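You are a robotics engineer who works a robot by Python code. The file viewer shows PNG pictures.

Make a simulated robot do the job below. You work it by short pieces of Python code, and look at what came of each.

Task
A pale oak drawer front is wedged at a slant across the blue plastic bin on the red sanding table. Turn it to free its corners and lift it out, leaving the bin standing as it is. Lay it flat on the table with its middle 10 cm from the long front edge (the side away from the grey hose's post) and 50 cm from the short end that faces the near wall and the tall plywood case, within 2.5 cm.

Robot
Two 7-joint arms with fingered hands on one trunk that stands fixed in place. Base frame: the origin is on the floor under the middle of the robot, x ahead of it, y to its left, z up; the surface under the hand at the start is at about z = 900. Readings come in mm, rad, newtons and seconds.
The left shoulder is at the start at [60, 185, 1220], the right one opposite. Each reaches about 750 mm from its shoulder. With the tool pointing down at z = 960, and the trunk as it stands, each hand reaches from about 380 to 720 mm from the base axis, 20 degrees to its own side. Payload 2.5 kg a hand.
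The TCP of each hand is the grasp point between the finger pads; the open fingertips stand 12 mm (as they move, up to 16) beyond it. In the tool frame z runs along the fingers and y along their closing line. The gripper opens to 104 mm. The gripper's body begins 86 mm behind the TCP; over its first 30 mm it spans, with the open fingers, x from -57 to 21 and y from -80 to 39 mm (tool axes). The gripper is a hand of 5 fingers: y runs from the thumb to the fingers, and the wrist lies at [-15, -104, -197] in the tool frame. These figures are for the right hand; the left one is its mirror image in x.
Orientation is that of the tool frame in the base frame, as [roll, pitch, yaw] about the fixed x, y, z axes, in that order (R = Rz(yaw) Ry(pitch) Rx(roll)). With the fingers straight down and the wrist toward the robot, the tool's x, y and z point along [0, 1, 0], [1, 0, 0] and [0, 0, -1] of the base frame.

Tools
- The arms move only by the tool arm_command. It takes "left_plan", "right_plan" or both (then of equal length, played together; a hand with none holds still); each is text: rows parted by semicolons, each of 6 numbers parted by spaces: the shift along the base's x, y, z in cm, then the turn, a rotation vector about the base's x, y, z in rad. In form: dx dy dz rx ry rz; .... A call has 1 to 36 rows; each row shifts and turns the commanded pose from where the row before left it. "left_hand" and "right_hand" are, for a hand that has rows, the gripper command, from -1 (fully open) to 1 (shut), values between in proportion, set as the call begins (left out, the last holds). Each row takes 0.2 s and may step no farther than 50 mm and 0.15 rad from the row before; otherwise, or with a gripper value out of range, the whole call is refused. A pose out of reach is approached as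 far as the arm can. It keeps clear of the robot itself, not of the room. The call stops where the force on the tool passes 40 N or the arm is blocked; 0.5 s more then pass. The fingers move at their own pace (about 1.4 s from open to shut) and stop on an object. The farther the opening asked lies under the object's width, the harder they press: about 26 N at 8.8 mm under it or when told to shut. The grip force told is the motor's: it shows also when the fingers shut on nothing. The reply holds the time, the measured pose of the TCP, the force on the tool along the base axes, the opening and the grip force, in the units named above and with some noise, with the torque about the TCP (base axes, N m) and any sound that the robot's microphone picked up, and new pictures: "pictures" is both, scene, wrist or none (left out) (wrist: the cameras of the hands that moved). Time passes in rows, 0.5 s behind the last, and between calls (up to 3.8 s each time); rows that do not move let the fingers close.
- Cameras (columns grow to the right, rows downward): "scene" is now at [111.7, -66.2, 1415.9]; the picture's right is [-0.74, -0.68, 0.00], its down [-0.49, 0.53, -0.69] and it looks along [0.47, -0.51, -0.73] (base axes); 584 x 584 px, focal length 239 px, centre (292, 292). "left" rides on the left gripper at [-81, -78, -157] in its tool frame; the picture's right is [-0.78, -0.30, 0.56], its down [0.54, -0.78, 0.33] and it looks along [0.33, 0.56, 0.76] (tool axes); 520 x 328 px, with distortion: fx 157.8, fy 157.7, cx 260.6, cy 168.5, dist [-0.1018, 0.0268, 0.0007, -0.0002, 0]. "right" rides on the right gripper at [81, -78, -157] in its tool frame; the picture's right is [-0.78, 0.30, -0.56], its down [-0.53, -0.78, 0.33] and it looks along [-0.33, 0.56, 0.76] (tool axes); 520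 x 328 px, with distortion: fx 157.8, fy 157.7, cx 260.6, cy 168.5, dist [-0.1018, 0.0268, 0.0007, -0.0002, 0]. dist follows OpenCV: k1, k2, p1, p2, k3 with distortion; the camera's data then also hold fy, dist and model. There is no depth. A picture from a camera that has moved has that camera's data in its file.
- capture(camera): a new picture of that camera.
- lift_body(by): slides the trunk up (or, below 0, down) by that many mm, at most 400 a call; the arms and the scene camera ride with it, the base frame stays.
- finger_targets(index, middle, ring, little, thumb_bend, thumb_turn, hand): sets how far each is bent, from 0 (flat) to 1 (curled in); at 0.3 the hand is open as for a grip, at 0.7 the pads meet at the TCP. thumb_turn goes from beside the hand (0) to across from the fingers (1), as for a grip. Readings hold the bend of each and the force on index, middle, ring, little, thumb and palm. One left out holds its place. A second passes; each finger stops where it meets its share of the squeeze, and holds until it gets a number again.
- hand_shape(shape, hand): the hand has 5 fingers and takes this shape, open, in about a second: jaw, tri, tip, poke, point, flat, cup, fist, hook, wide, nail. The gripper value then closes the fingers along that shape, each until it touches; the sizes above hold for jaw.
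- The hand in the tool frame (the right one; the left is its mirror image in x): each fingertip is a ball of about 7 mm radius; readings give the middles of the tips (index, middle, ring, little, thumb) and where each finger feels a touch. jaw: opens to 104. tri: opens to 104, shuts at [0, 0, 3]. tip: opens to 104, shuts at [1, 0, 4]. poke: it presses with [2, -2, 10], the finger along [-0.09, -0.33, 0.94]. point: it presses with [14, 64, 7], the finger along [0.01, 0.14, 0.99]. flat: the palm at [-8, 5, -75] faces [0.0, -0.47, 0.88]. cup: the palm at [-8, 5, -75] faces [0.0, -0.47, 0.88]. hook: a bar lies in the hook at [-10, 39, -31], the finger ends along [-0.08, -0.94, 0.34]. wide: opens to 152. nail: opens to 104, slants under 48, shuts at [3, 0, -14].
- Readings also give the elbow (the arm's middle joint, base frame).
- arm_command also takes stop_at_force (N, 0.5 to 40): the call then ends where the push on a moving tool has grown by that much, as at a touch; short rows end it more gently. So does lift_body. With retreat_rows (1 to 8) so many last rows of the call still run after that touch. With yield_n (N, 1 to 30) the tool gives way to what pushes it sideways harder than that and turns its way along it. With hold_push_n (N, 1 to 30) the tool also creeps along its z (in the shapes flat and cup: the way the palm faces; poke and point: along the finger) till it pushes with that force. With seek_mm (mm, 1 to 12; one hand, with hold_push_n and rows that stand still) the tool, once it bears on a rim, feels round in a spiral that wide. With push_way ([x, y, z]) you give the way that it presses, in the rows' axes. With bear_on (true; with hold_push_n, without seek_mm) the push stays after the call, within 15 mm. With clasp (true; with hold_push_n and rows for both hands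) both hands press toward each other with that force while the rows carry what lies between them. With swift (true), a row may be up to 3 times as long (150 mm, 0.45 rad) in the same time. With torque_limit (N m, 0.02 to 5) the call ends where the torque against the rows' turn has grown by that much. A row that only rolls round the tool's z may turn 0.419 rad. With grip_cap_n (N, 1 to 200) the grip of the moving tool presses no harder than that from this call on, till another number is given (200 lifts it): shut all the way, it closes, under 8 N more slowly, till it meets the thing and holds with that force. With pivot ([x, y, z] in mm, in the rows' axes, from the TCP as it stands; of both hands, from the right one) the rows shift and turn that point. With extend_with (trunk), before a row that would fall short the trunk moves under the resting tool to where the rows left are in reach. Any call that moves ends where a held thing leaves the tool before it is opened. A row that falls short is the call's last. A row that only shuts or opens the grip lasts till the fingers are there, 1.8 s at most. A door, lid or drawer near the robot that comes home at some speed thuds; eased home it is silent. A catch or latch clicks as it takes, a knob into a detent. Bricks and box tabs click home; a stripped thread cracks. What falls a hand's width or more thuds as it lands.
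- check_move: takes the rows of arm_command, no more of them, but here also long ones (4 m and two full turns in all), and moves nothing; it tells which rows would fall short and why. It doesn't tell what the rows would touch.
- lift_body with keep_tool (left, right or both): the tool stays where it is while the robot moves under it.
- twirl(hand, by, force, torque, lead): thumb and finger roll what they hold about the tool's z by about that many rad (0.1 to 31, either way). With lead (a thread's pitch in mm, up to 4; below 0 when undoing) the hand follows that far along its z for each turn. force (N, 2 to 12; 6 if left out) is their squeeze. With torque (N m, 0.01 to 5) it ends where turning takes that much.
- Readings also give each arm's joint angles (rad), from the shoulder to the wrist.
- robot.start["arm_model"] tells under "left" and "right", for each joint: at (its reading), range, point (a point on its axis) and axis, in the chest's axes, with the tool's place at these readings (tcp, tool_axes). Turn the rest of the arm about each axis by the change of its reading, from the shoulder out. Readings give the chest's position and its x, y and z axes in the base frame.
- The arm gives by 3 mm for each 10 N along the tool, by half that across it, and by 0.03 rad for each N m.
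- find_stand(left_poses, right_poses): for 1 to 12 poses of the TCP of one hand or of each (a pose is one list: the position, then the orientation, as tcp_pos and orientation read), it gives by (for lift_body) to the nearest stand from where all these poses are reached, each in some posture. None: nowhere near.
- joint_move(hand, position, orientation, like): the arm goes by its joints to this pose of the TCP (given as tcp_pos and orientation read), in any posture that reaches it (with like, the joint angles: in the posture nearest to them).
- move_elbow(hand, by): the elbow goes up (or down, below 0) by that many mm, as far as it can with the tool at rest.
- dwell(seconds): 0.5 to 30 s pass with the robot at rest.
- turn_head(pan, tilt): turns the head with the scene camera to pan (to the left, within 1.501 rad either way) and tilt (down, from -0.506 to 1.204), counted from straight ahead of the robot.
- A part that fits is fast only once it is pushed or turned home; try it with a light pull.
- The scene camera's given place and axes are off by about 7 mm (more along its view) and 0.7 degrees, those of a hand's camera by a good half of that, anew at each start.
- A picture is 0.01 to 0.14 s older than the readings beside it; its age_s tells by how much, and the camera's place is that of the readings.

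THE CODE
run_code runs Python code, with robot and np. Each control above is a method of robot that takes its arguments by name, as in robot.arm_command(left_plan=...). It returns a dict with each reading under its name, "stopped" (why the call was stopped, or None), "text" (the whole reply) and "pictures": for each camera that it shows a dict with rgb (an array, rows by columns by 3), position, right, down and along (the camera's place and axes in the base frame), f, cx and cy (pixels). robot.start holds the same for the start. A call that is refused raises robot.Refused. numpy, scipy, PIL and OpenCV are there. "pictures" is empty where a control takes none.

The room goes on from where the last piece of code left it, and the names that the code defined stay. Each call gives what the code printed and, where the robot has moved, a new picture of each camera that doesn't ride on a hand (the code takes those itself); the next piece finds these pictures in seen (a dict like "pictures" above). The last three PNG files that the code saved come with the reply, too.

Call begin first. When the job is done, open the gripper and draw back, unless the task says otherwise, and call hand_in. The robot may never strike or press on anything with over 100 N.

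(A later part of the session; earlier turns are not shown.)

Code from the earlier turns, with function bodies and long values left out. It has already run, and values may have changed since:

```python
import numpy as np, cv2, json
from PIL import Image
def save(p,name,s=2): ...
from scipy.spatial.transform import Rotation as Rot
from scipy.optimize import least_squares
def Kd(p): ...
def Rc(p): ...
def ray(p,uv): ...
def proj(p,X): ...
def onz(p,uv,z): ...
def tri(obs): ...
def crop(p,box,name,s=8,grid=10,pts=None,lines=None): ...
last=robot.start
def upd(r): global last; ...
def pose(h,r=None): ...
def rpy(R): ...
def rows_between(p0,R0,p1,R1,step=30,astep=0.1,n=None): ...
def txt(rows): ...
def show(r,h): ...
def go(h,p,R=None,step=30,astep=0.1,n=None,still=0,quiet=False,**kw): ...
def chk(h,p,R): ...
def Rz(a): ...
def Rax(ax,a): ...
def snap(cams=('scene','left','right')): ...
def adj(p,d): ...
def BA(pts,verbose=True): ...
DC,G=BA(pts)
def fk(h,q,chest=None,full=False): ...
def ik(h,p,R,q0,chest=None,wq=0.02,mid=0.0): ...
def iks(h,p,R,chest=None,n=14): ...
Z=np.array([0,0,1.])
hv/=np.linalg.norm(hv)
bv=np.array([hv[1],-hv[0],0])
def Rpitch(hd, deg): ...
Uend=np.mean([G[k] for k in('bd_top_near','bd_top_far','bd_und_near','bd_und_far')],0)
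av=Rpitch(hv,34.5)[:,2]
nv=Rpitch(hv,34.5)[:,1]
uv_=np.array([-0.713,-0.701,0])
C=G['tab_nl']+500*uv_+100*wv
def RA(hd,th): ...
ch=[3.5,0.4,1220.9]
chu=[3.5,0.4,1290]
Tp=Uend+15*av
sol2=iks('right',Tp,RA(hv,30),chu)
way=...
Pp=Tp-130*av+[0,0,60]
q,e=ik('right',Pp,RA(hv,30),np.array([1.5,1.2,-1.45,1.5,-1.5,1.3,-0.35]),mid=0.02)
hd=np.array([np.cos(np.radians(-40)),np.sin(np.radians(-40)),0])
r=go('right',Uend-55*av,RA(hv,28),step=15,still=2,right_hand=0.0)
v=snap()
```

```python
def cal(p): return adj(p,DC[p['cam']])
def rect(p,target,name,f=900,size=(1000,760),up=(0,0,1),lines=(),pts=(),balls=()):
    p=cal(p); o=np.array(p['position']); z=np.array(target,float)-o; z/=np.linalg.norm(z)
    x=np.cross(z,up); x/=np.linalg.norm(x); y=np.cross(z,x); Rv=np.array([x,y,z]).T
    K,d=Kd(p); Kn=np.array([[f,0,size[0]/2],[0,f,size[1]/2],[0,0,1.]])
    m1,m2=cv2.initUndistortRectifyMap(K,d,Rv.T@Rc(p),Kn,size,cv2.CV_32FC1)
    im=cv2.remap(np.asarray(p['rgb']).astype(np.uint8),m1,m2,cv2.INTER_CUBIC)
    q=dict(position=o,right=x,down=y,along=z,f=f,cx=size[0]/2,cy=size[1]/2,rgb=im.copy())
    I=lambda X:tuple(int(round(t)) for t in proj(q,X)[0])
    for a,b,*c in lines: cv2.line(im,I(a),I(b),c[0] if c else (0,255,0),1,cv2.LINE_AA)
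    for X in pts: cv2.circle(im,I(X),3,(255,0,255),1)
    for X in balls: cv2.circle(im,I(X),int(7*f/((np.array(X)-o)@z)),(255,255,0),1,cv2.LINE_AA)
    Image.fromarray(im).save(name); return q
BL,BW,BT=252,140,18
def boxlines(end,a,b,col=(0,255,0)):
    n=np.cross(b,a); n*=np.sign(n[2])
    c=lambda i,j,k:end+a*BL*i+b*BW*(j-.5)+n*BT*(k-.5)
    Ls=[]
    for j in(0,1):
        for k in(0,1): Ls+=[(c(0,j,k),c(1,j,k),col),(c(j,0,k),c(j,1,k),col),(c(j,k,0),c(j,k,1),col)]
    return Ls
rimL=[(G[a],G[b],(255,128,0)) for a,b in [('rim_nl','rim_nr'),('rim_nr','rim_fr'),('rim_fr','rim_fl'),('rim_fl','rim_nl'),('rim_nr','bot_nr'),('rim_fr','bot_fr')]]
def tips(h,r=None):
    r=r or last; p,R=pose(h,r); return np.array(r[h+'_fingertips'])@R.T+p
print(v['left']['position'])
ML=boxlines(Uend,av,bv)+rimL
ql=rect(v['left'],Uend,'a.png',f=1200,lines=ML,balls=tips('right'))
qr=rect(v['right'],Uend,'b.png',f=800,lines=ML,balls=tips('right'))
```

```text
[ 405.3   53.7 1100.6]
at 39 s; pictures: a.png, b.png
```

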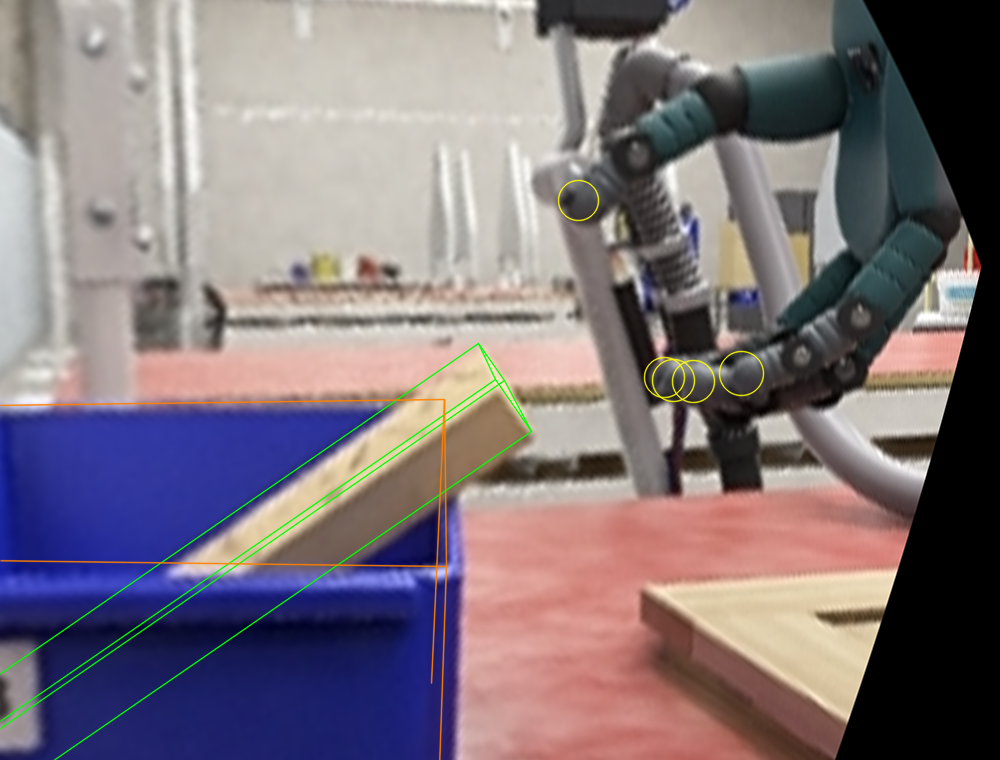

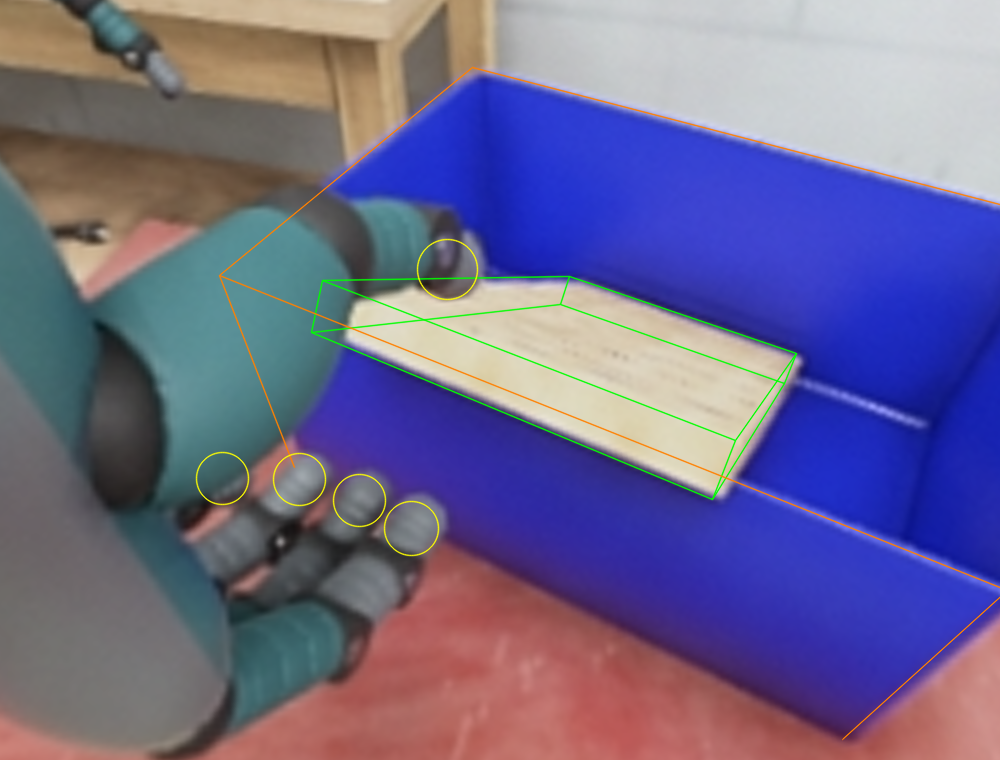

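```python
Rg=RA(hv,30)
T1=Uend+11*av+6*bv
r=go('right',T1-35*av,Rg,step=15,still=2,right_hand=0.2,quiet=True)
r=go('right',T1,Rg,step=4,still=2,stop_at_force=3)
print(T1, r['right_fingertips'])
v=snap()
ql=rect(v['left'],Uend,'a.png',f=1500,lines=ML,balls=tips('right'))
qr=rect(v['right'],Uend,'b.png',f=800,lines=ML,balls=tips('right'))
print((tips('right')-G['rim_nr'])@hv)
```

```text
t 42.5 stopped None
   right tcp_pos [607.3, -305.8, 1055.8]
   right orientation [-2.097, -0.001, -1.03]
   right contact_force [-0.4, 0.1, -0.9]
   right wrist_torque [-0.04, -0.01, -0.01]
   right finger_gap 43.1
   right finger_force 0.0
   right finger forces [0.0, 0.0, 0.0, 0.0, 0.0, 0.1]
   right joint angles [1.393, 0.908, -1.391, 1.126, -1.552, 1.178, -0.36]
   right elbow [239.5, -384.4, 1251.1]
[ 608.151 -305.815 1055.263] [[5.8, 28.1, 4.2], [-10.7, 28.1, 3.9], [-26.4, 29.3, 0.5], [-42.5, 31.3, -11.4], [0.6, -29.3, 3.3]]
[-21.502 -21.756 -25.294 -36.584   6.551]
at 43 s; pictures: scene, a.png, b.png
```

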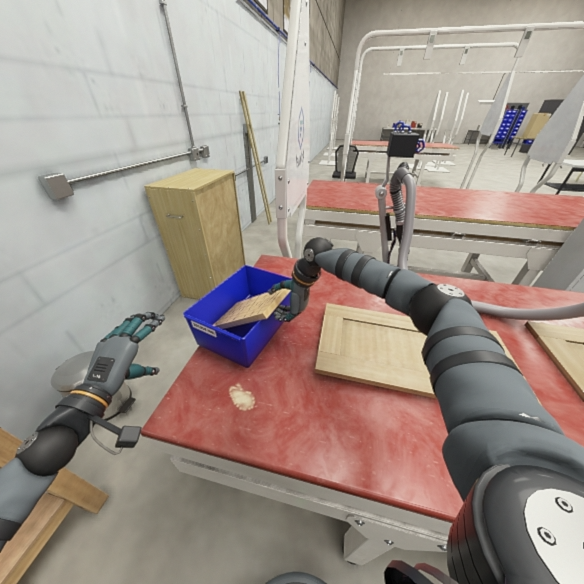

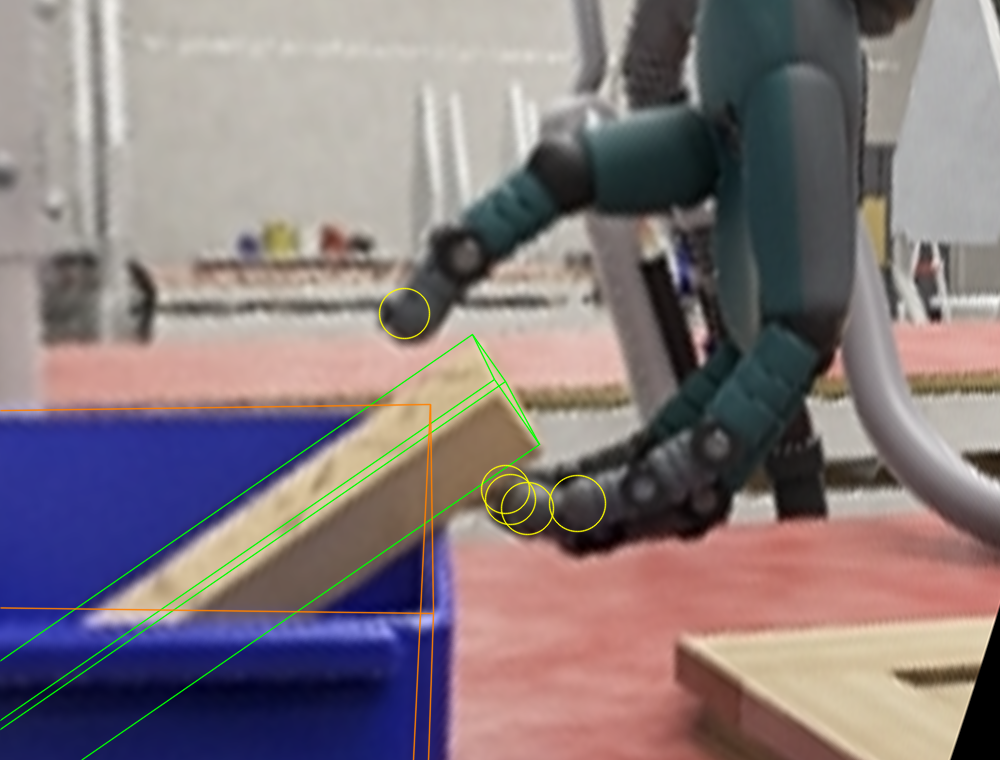

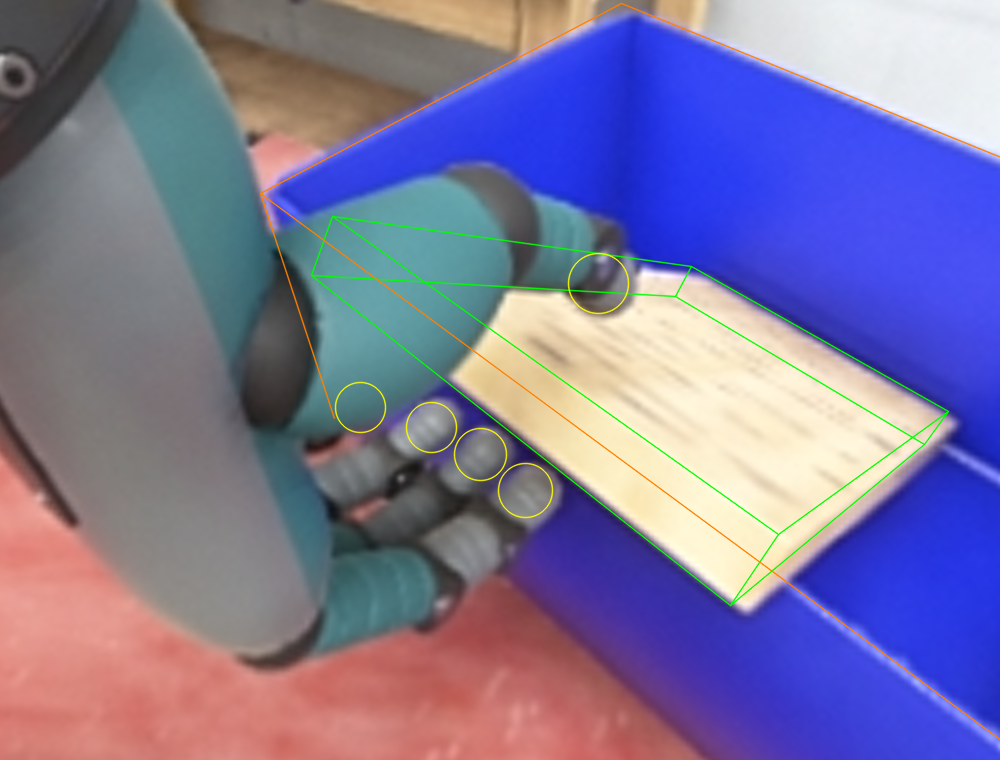

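```python
r=upd(robot.dwell(seconds=1.5)); F0=np.array(r['right_contact_force']); M0=np.array(r['right_wrist_torque']); print(F0,M0)
still=lambda n:txt([np.zeros(6)]*n)
r=upd(robot.arm_command(right_plan=txt([np.r_[av*0.15,0,0,0]]+[np.zeros(6)]*2)))
r=upd(robot.arm_command(right_plan=still(8),right_hand=1,grip_cap_n=6)); show(r,'right'); print(r['right_fingertips']); print(r['text'])
v=snap()
ql=rect(v['left'],Uend,'a.png',f=1500,lines=ML,balls=tips('right'))
qr=rect(v['right'],Uend,'b.png',f=800,lines=ML,balls=tips('right'))
```

```text
[-0.9  0.3  0.8] [-0.01  0.    0.01]
t 48.5 stopped None
   right tcp_pos [609.3, -304.4, 1054.7]
   right orientation [-2.097, -0.003, -1.03]
   right contact_force [0.7, -0.1, -0.4]
   right wrist_torque [-0.1, -0.06, 0.05]
   right finger_gap 16.2
   right finger_force 5.8
   right finger forces [2.7, 1.6, 0.9, 1.4, 4.8, 0.0]
   right joint angles [1.393, 0.904, -1.391, 1.124, -1.555, 1.176, -0.36]
   right elbow [239.9, -384.3, 1254.5]
[[5.6, 13.4, 4.0], [-10.7, 14.6, 4.3], [-28.0, 12.1, 0.1], [-43.7, 11.6, -12.3], [-0.4, -16.1, 1.5]]
time_s: 48.5
left_tcp_pos: [592.6, 4.6, 1074.6]
left_orientation: [2.188, 0.006, 0.869]
left_contact_force: [-0.3, -0.2, -1.3]
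left_mean force: [-0.1, 0.15, -0.09]
left_wrist_torque: [-0.01, 0.02, 0.01]
left_finger_gap: 104.0
left_finger_force: 0.0
left_shape: jaw
left_bend: [0.3, 0.3, 0.3, 0.3, 0.3, 0.97]
left_finger forces: [0.0, 0.1, 0.0, 0.1, 0.0, 0.0]
left_fingertips: [[-5.5, 57.3, 2.6], [11.8, 58.8, 4.4], [28.5, 60.7, -0.7], [43.3, 56.7, -19.3], [-0.1, -58.9, 2.1]]
left_joint angles: [0.703, 0.559, -0.922, 1.52, -0.271, -0.005, 1.136]
left_elbow: [225.9, 312.4, 1107.7]
right_tcp_pos: [609.3, -304.4, 1054.7]
right_orientation: [-2.097, -0.003, -1.03]
right_contact_force: [0.7, -0.1, -0.4]
right_mean force: [-0.37, 0.03, -0.02]
right_wrist_torque: [-0.1, -0.06, 0.05]
right_finger_gap: 16.2
right_finger_force: 5.8
right_shape: jaw
right_bend: [0.65, 0.65, 0.66, 0.69, 0.63, 1.0]
right_finger forces: [2.7, 1.6, 0.9, 1.4, 4.8, 0.0]
right_fingertips: [[5.6, 13.4, 4.0], [-10.7, 14.6, 4.3], [-28.0, 12.1, 0.1], [-43.7, 11.6, -12.3], [-0.4, -16.1, 1.5]]
right_touch: [[5.7, 7.9, 4.1], [-10.7, 7.7, 3.4], [-27.9, 7.0, 1.0], [-42.5, 5.9, -10.4], [-0.7, -9.7, 2.2]]
right_joint angles: [1.393, 0.904, -1.391, 1.124, -1.555, 1.176, -0.36]
right_elbow: [239.9, -384.3, 1254.5]
right joints allow a turn about the tool's z of: [0.698, -1.222]
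trunk travel left (down, up): [-835.0, 15.0]
chest position: [6.7, -1.7, 1280.8]
chest axes: [[1.0, 0.0, -0.0047], [0.0, 1.0, 0.0011], [0.0047, -0.0011, 1.0]]
head pan, tilt: [-0.552, 0.651]
at 48 s; pictures: scene, a.png, b.png
```

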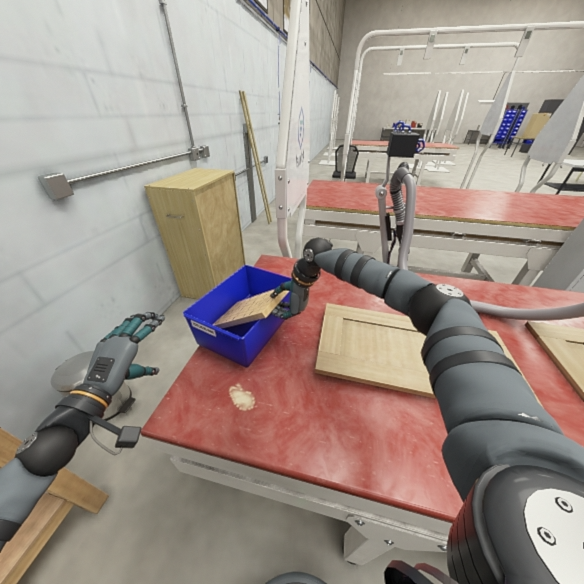

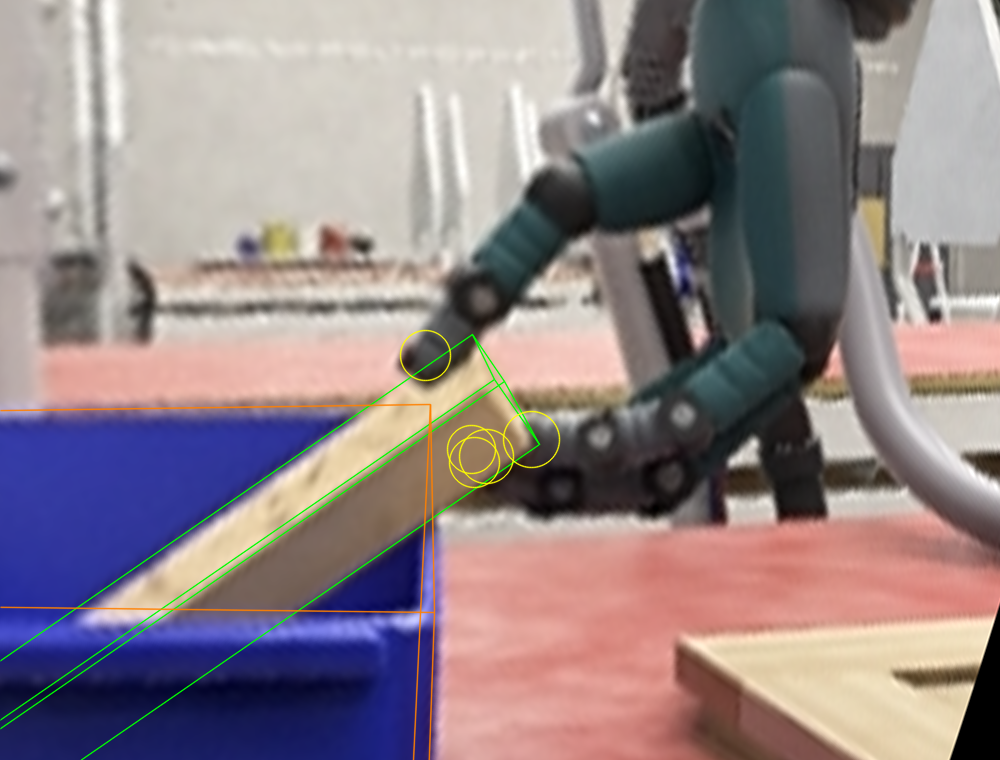

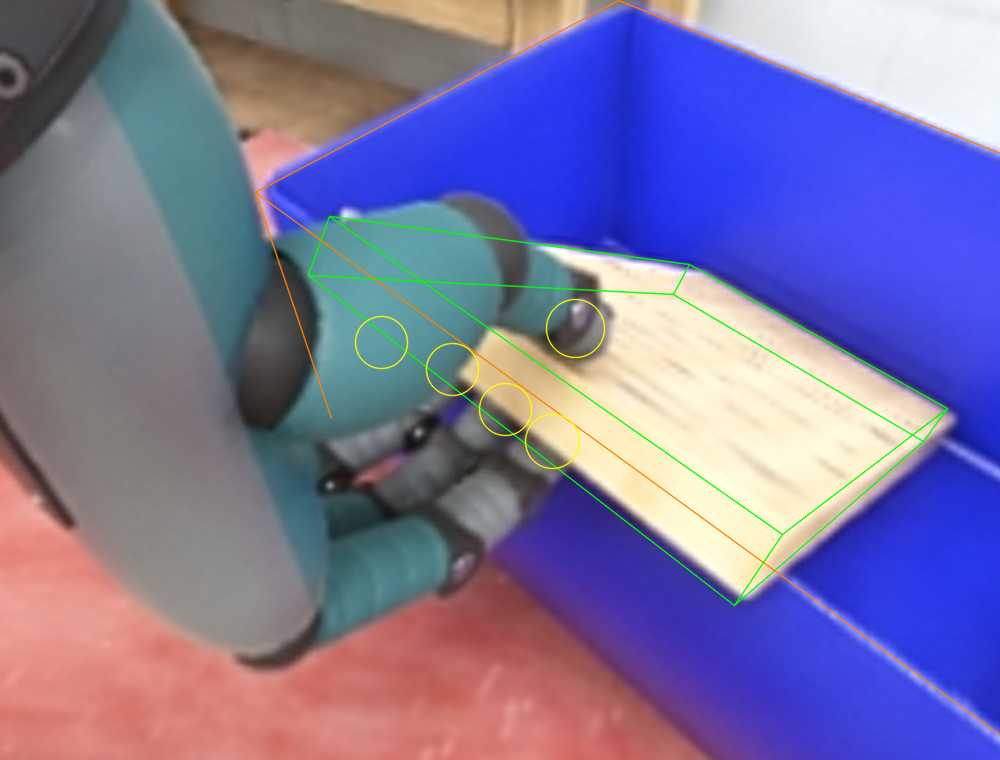

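```python
def st(r,h='right'):
    print('t',r.get('time_s'),'stopped',r['stopped'],'|',*[f"{k}={r.get(h+'_'+k)}" for k in ('tcp_pos','orientation','mean force','contact_force','wrist_torque','finger_gap','finger_force','finger forces')])
    print('   tips',r.get(h+'_fingertips'),'touch',r.get(h+'_touch'))
    for l in r['text'].split('\n'):
        if 'sound' in l or 'heard' in l or 'micro' in l: print('   !!',l)
r=upd(robot.arm_command(right_plan=still(6),right_hand=1,grip_cap_n=200)); st(r)
p,Rr=pose('right')
r=go('right',p+[0,0,10]-4*hv,Rr,step=2,still=4); st(r)
v=snap()
ql=rect(v['left'],Uend,'a.png',f=1500,lines=ML,balls=tips('right'))
qr=rect(v['right'],Uend+40*av,'b.png',f=700,lines=ML,balls=tips('right'))
qs=rect(v['scene'],Uend+80*av,'c.png',f=1500,lines=ML,balls=tips('right'))
```

```text
t 49.7 stopped None | tcp_pos=[609.2, -304.6, 1055.1] orientation=[-2.096, -0.006, -1.028] mean force=[-0.41, 0.09, -0.04] contact_force=[0.6, 0.0, 0.0] wrist_torque=[-0.17, -0.09, 0.07] finger_gap=11.8 finger_force=25.9 finger forces=[14.0, 6.9, 2.5, 2.8, 24.4, 0.0]
   tips [[5.3, 12.6, 3.9], [-10.3, 13.1, 3.6], [-27.6, 12.8, -0.1], [-43.1, 9.8, -11.3], [1.0, -13.8, 2.6]] touch [[5.5, 9.5, 4.3], [-10.5, 8.7, 3.2], [-26.2, 7.3, 0.1], [-43.0, 6.3, -10.7], [0.9, -9.9, 1.7]]
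t 51.8 stopped None
   right tcp_pos [604.4, -306.7, 1066.4]
   right orientation [-2.097, 0.001, -1.027]
   right contact_force [-0.9, -0.1, -2.8]
   right wrist_torque [-0.08, 0.15, 0.04]
   right finger_gap 10.1
   right finger_force 26.4
   right finger forces [15.1, 6.9, 2.4, 1.5, 23.4, 0.0]
   right joint angles [1.412, 0.925, -1.384, 1.15, -1.55, 1.204, -0.351]
   right elbow [234.8, -387.5, 1254.9]
t 51.8 stopped None | tcp_pos=[604.4, -306.7, 1066.4] orientation=[-2.097, 0.001, -1.027] mean force=[-0.33, 0.35, -2.96] contact_force=[-0.9, -0.1, -2.8] wrist_torque=[-0.08, 0.15, 0.04] finger_gap=10.1 finger_force=26.4 finger forces=[15.1, 6.9, 2.4, 1.5, 23.4, 0.0]
   tips [[8.5, 11.2, 4.6], [-10.8, 13.2, 4.6], [-26.8, 11.4, 0.0], [-43.4, 8.9, -12.2], [0.9, -14.8, 3.0]] touch [[7.5, 8.5, 3.2], [-10.7, 7.8, 3.7], [-27.8, 7.4, 0.4], [-42.7, 5.2, -8.7], [0.8, -10.2, 1.5]]
at 52 s; pictures: scene, a.png, b.png, c.png
```

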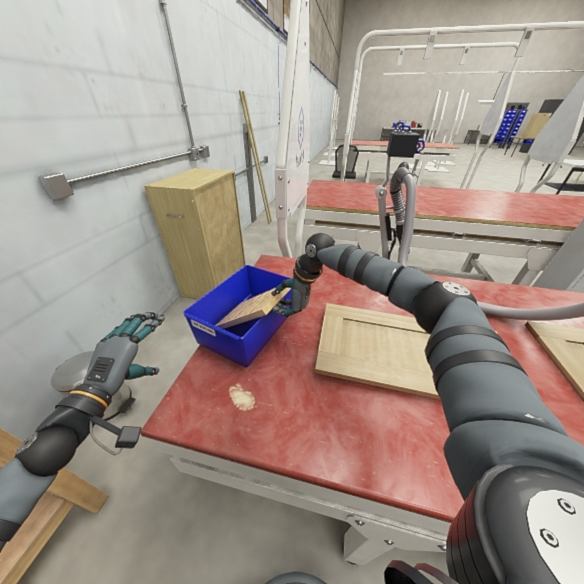

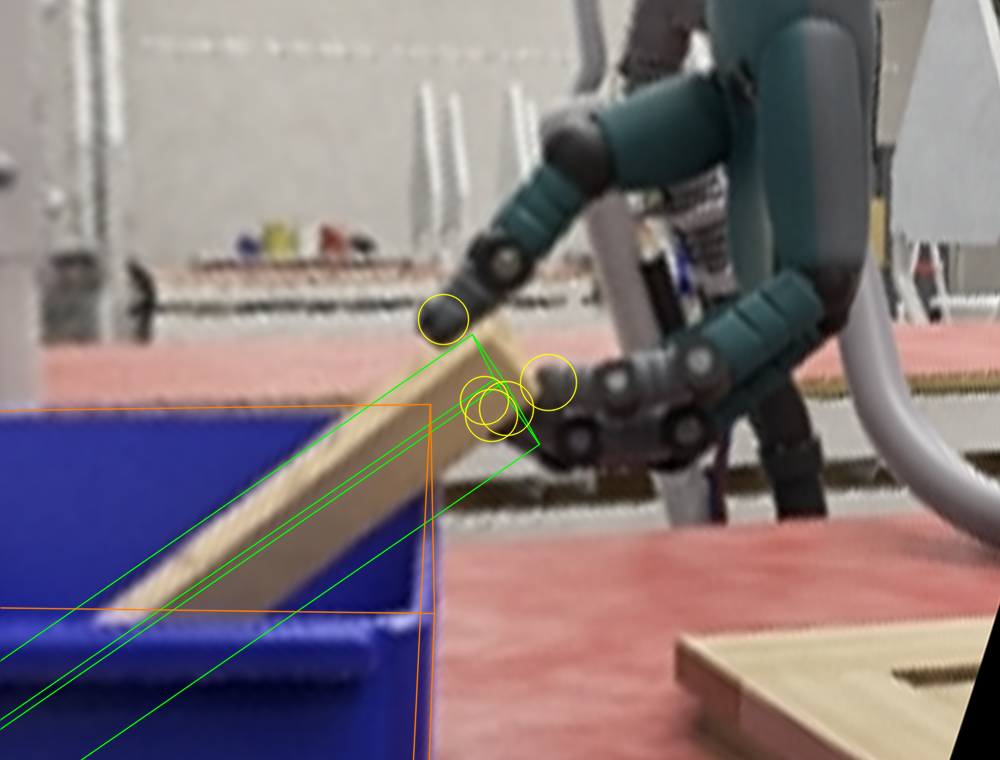

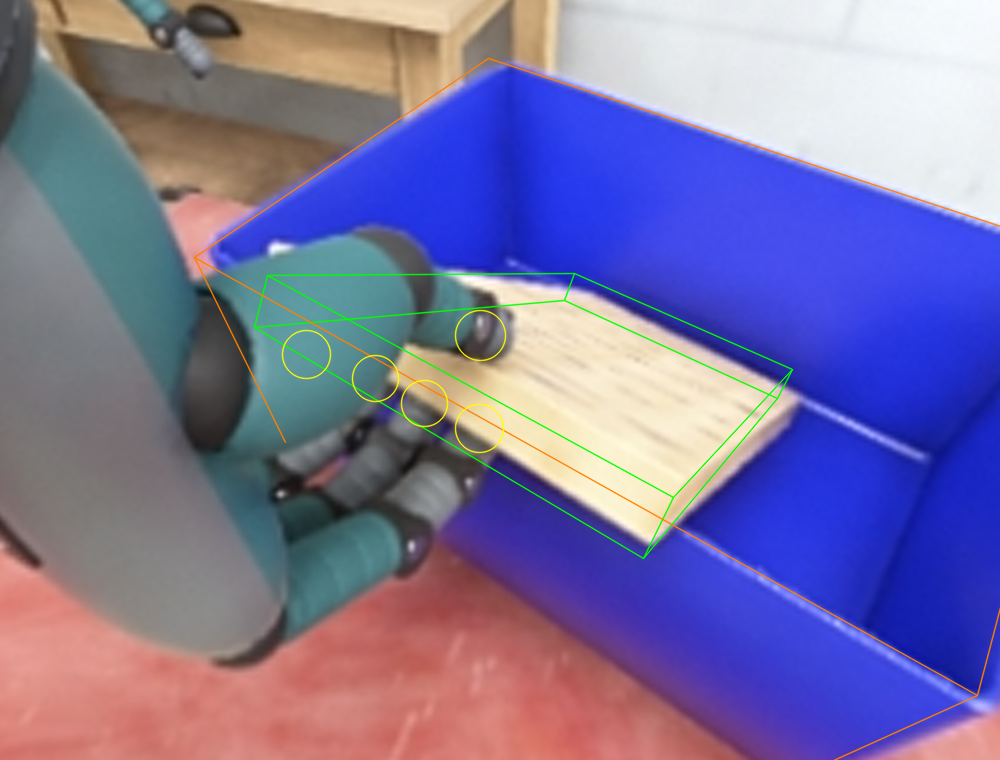

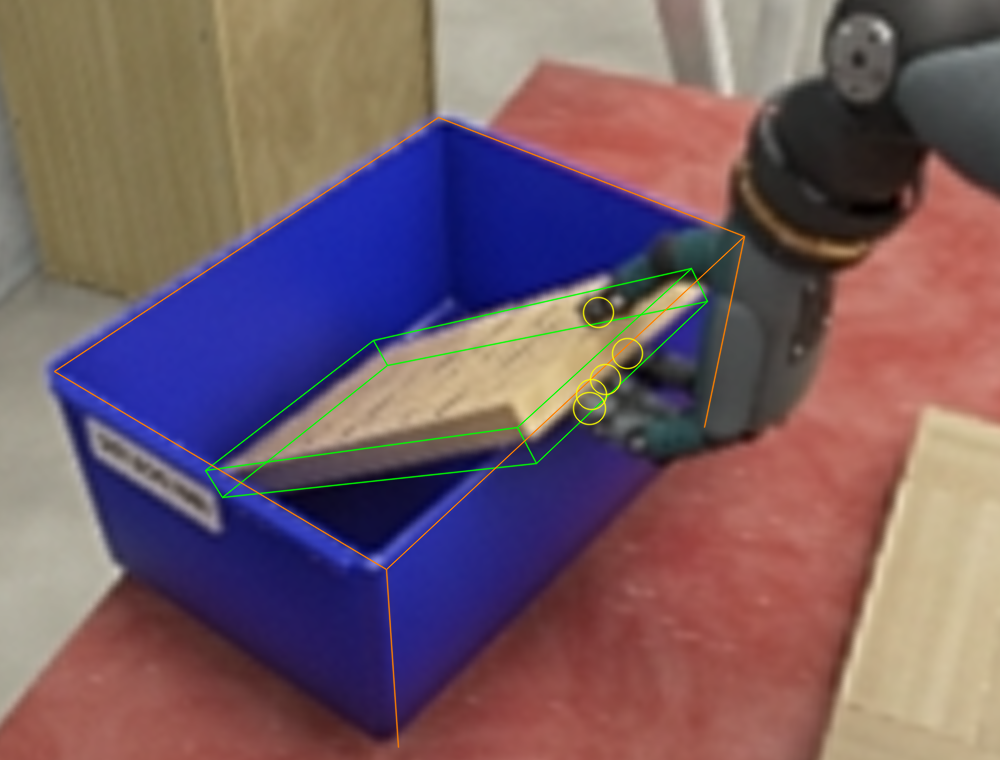

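```python
# board frame: x along length (down slope), y along width (far +), z = -normal ; origin at middle of gripped end
def corner(nm):
    e,s,f=nm  # e: U/L  s: n/f  f: t/u
    return np.array([0 if e=='U' else BL,BW/2*(1 if s=='f' else -1),BT/2*(-1 if f=='t' else 1)])
def fitboard(obs,p0,R0):
    def f(x):
        R=Rot.from_rotvec(x[3:]).as_matrix()@R0
        return np.concatenate([(proj(q,p0+x[:3]+R@corner(nm))[0]-uv)/(q['f']/200) for q,nm,uv in obs]+[x[:3]/100,x[3:]])
    s=least_squares(f,np.zeros(6)); R=Rot.from_rotvec(s.x[3:]).as_matrix()@R0
    print('res',s.fun[:-6].round(1)); p=p0+s.x[:3]; desc(p,R); return p,R
def desc(p,R):
    print('end',p.round(1),'slope',np.degrees(np.arcsin(-R[2,0])).round(1),'head',np.degrees(np.arctan2(R[1,0],R[0,0])).round(1),'roll(far side down +)',np.degrees(np.arcsin(-R[2,1])).round(1))
    for nm in('Unu','Ufu','Lnu','Lfu'):
        X=p+R@corner(nm); print('  ',nm,X.round(1),'s',((X-G['rim_nr'])@hv).round(1))
def blines(p,R): return boxlines(p,R[:,0],R[:,1])
RB0=np.array([av,bv,-nv]).T
obs=[(qr,'Lft',(797,400)),(qr,'Lnt',(582,284)),(qr,'Ufu',(652,540)),(qs,'Unt',(514,402)),(qs,'Unu',(531,440)),(qs,'Ufu',(706,292)),(qs,'Lft',(373,343))]
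pb,Rb=fitboard(obs,Uend,RB0)
rect(v['left'],Uend,'a.png',f=1500,lines=blines(pb,Rb))
rect(v['right'],Uend+40*av,'b.png',f=700,lines=blines(pb,Rb))
p,Rr=pose('right'); print(Rr.T@(pb-p),Rot.from_matrix(Rr.T@Rb).as_matrix())
```

```text
res [-0.4 -1.9 -0.   0.8  0.1  0.6 -1.4 -0.  -0.9 -0.2  0.1 -0.7  2.5  0.8]
end [ 601.8 -303.9 1069.3] slope 38.5 head 29.2 roll(far side down +) 0.8
   Unu [ 563.4 -245.1 1063.3] s -17.4
   Ufu [ 630.3 -368.  1061.2] s -23.3
   Lnu [ 735.4 -148.8  906.4] s 179.7
   Lfu [ 802.4 -271.7  904.4] s 173.8
[-3.699 -2.106 -2.14 ] [[ 0.027  0.999 -0.039]
 [ 0.145  0.034  0.989]
 [ 0.989 -0.032 -0.144]]
at 52 s; pictures: a.png, b.png
```

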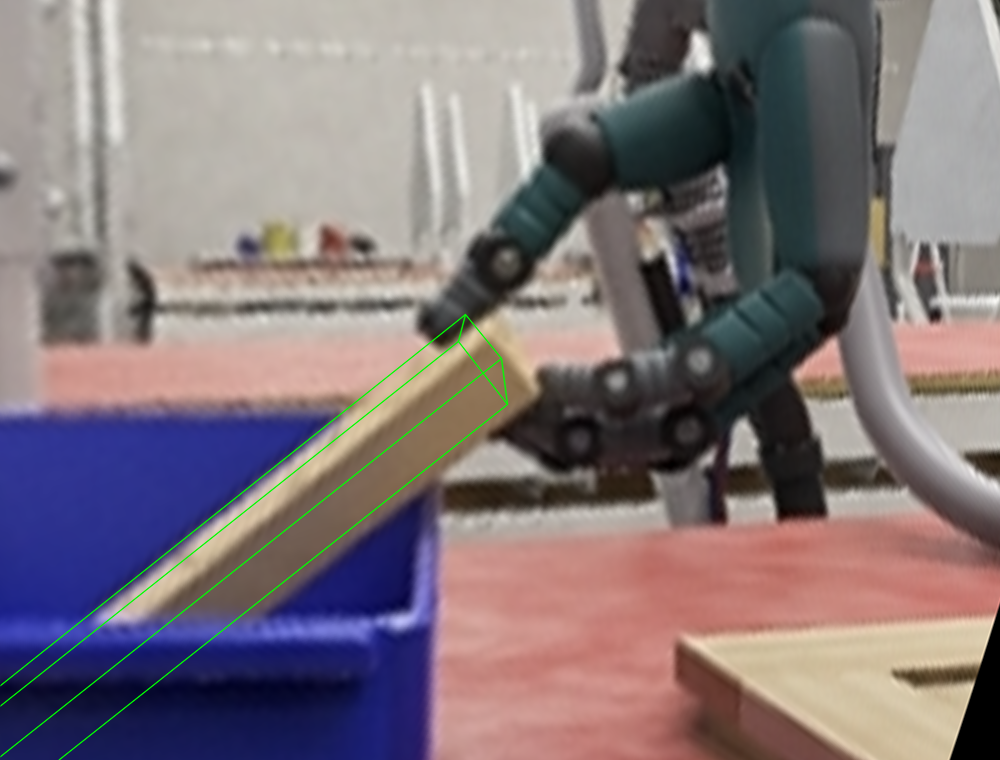

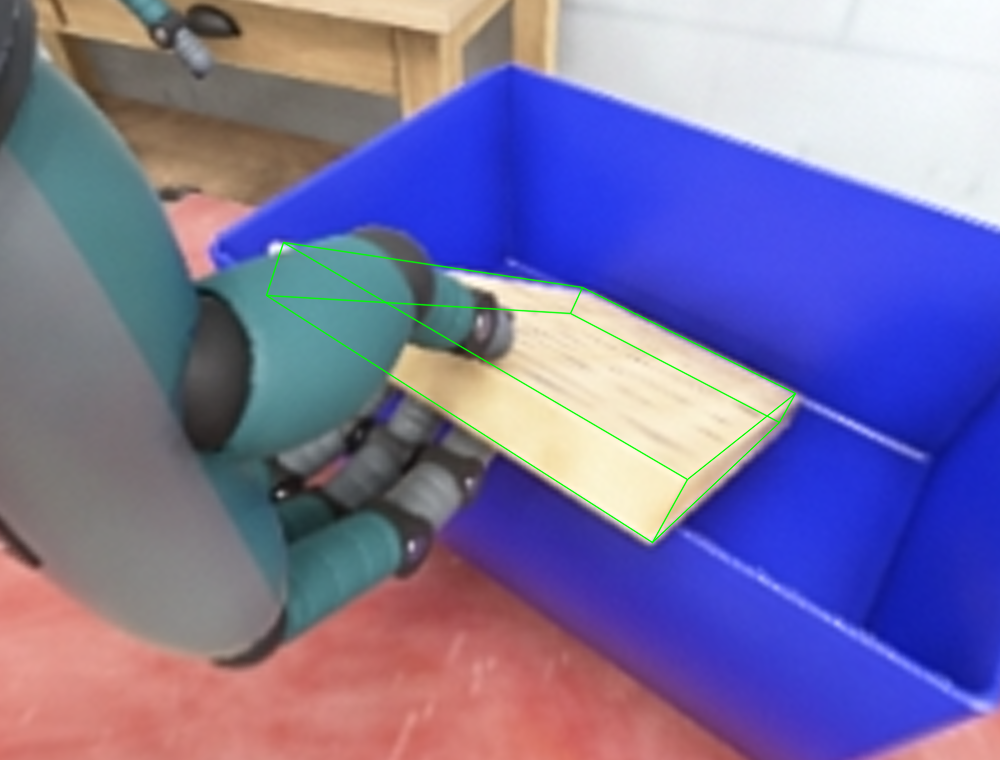

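```python
ql=rect(v['left'],Uend+[0,0,10],'a.png',f=3000)
qr2=rect(v['right'],Uend+30*bv,'b.png',f=1100)
```

```text
at 52 s; pictures: a.png, b.png
```

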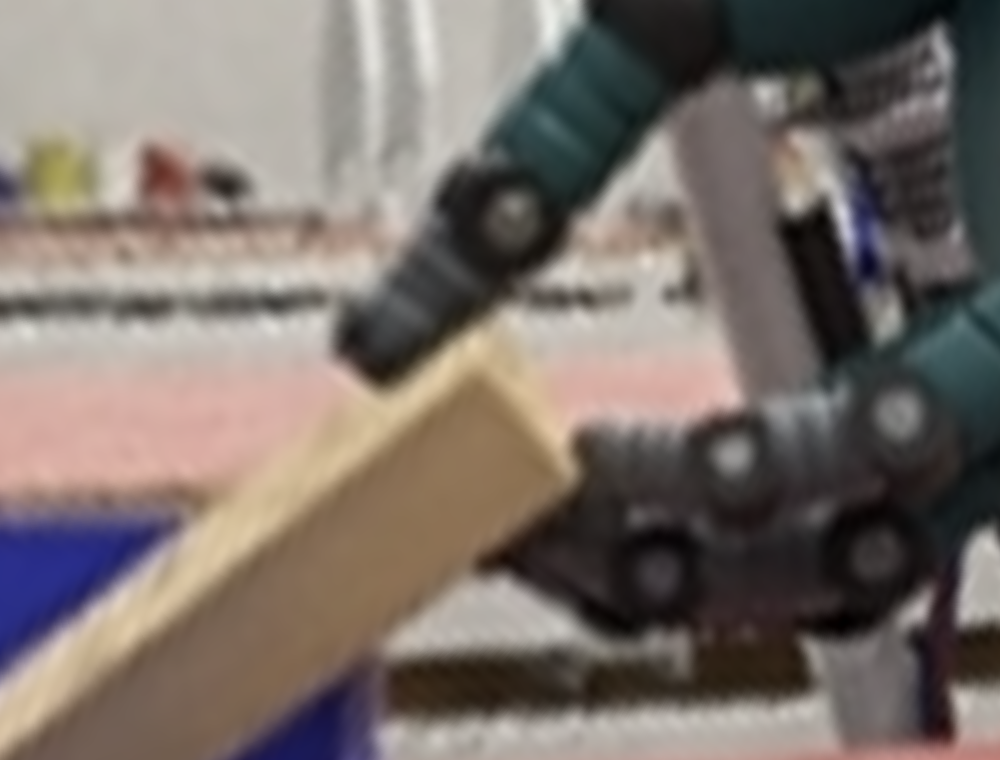

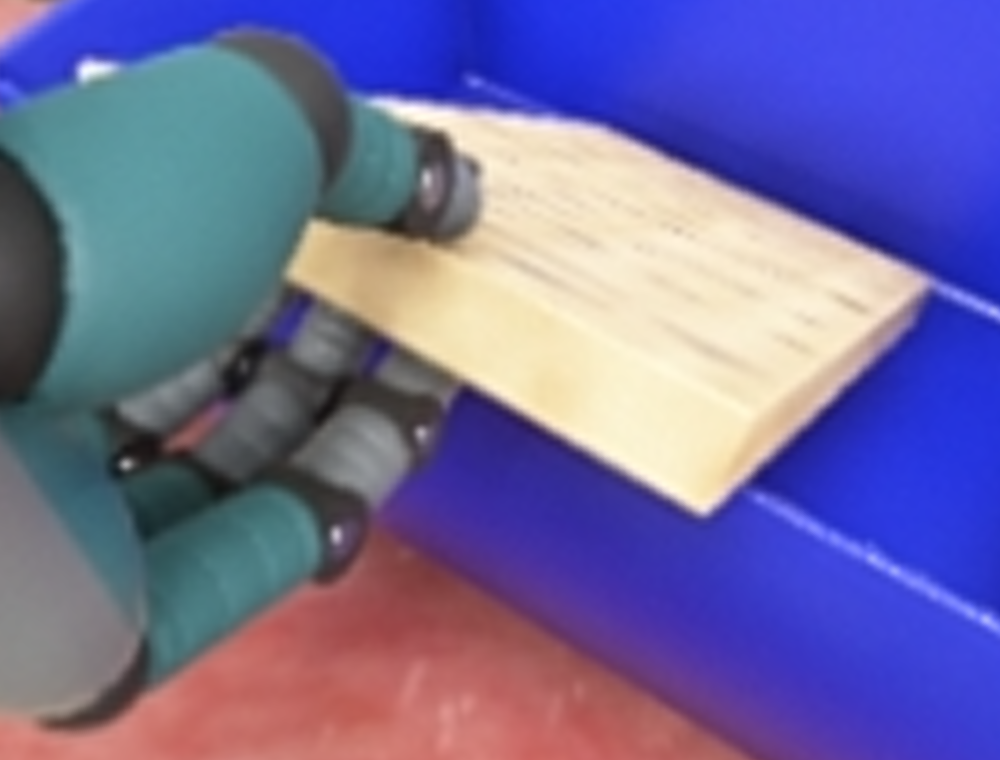

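```python
obs=[(qr2,'Lft',(932,286)),(qr2,'Lnt',(603,122)),(qr2,'Ufu',(706,518)),(qr2,'Uft',(752,412)),(qs,'Unt',(514,402)),(qs,'Unu',(531,440)),(qs,'Lft',(373,343)),(ql,'Unt',(478,368)),(ql,'Unu',(578,482)),(ql,'Uft',(490,320))]
pb,Rb=fitboard(obs,Uend,RB0)
p,Rr=pose('right'); print(Rr.T@(pb-p),Rot.from_matrix(Rr.T@Rb).as_matrix())
print((tips('right')-pb)@Rb)
```

```text
res [ 0.5 -1.7 -2.4  0.4 -0.6  0.5  0.2  0.9 -0.   0.3  0.5  0.1  3.7 -0.2 -1.2 -0.2 -1.3  0.5 -2.  -2. ]
end [ 597.9 -306.7 1072.3] slope 38.4 head 28.2 roll(far side down +) -0.7
   Unu [ 559.3 -248.1 1064.4] s -22.4
   Ufu [ 626.8 -370.8 1066.2] s -27.8
   Lnu [ 733.4 -154.7  908. ] s 174.9
   Lfu [ 800.9 -277.4  909.8] s 169.5
[-3.38  -2.34  -7.789] [[ 0.041  0.999 -0.015]
 [ 0.143  0.009  0.99 ]
 [ 0.989 -0.043 -0.143]]
[[ 14.678  11.462  11.452]
 [ 14.175  -7.802  13.72 ]
 [  8.714 -23.607  12.835]
 [ -4.386 -39.693  12.352]
 [  9.057   3.705 -13.936]]
at 52 s; pictures: none, as the robot has not moved
```

```python
def rigid(h,piv,shift,Rd,**kw):
    p,Rr=pose(h); return go(h,piv+shift+Rd@(p-piv),Rd@Rr,quiet=True,**kw)
piv=pb+Rb@np.array([0,0,9.])
r=rigid('right',piv,-14.5*hv+15*Z,Rax(-bv,4.5),n=14,still=4); st(r)
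print(np.degrees(np.arcsin(-pose('right')[1][2,2])))
v=snap()
ql=rect(v['left'],Uend,'a.png',f=1500,lines=rimL,balls=tips('right'))
qr=rect(v['right'],Uend+40*av,'b.png',f=700,lines=rimL)
qs=rect(v['scene'],Uend+80*av,'c.png',f=1500,lines=rimL)
```

```text
t 56.3 stopped None | tcp_pos=[592.0, -312.2, 1080.3] orientation=[-2.17, 0.0, -1.037] mean force=[0.08, 0.0, -2.5] contact_force=[-1.1, 0.2, -3.0] wrist_torque=[-0.14, 0.04, 0.07] finger_gap=10.1 finger_force=25.3 finger forces=[14.0, 8.2, 1.9, 0.2, 22.2, 0.1]
   tips [[3.1, 12.7, 4.3], [-11.9, 11.9, 3.5], [-27.5, 10.5, -0.3], [-41.7, 7.6, -12.0], [-0.3, -15.1, 3.3]] touch [[3.0, 9.3, 4.0], [-12.7, 7.5, 4.5], [-27.0, 6.2, 0.0], None, [0.5, -10.2, 2.1]]
34.331841543388634
at 56 s; pictures: scene, a.png, b.png, c.png
```

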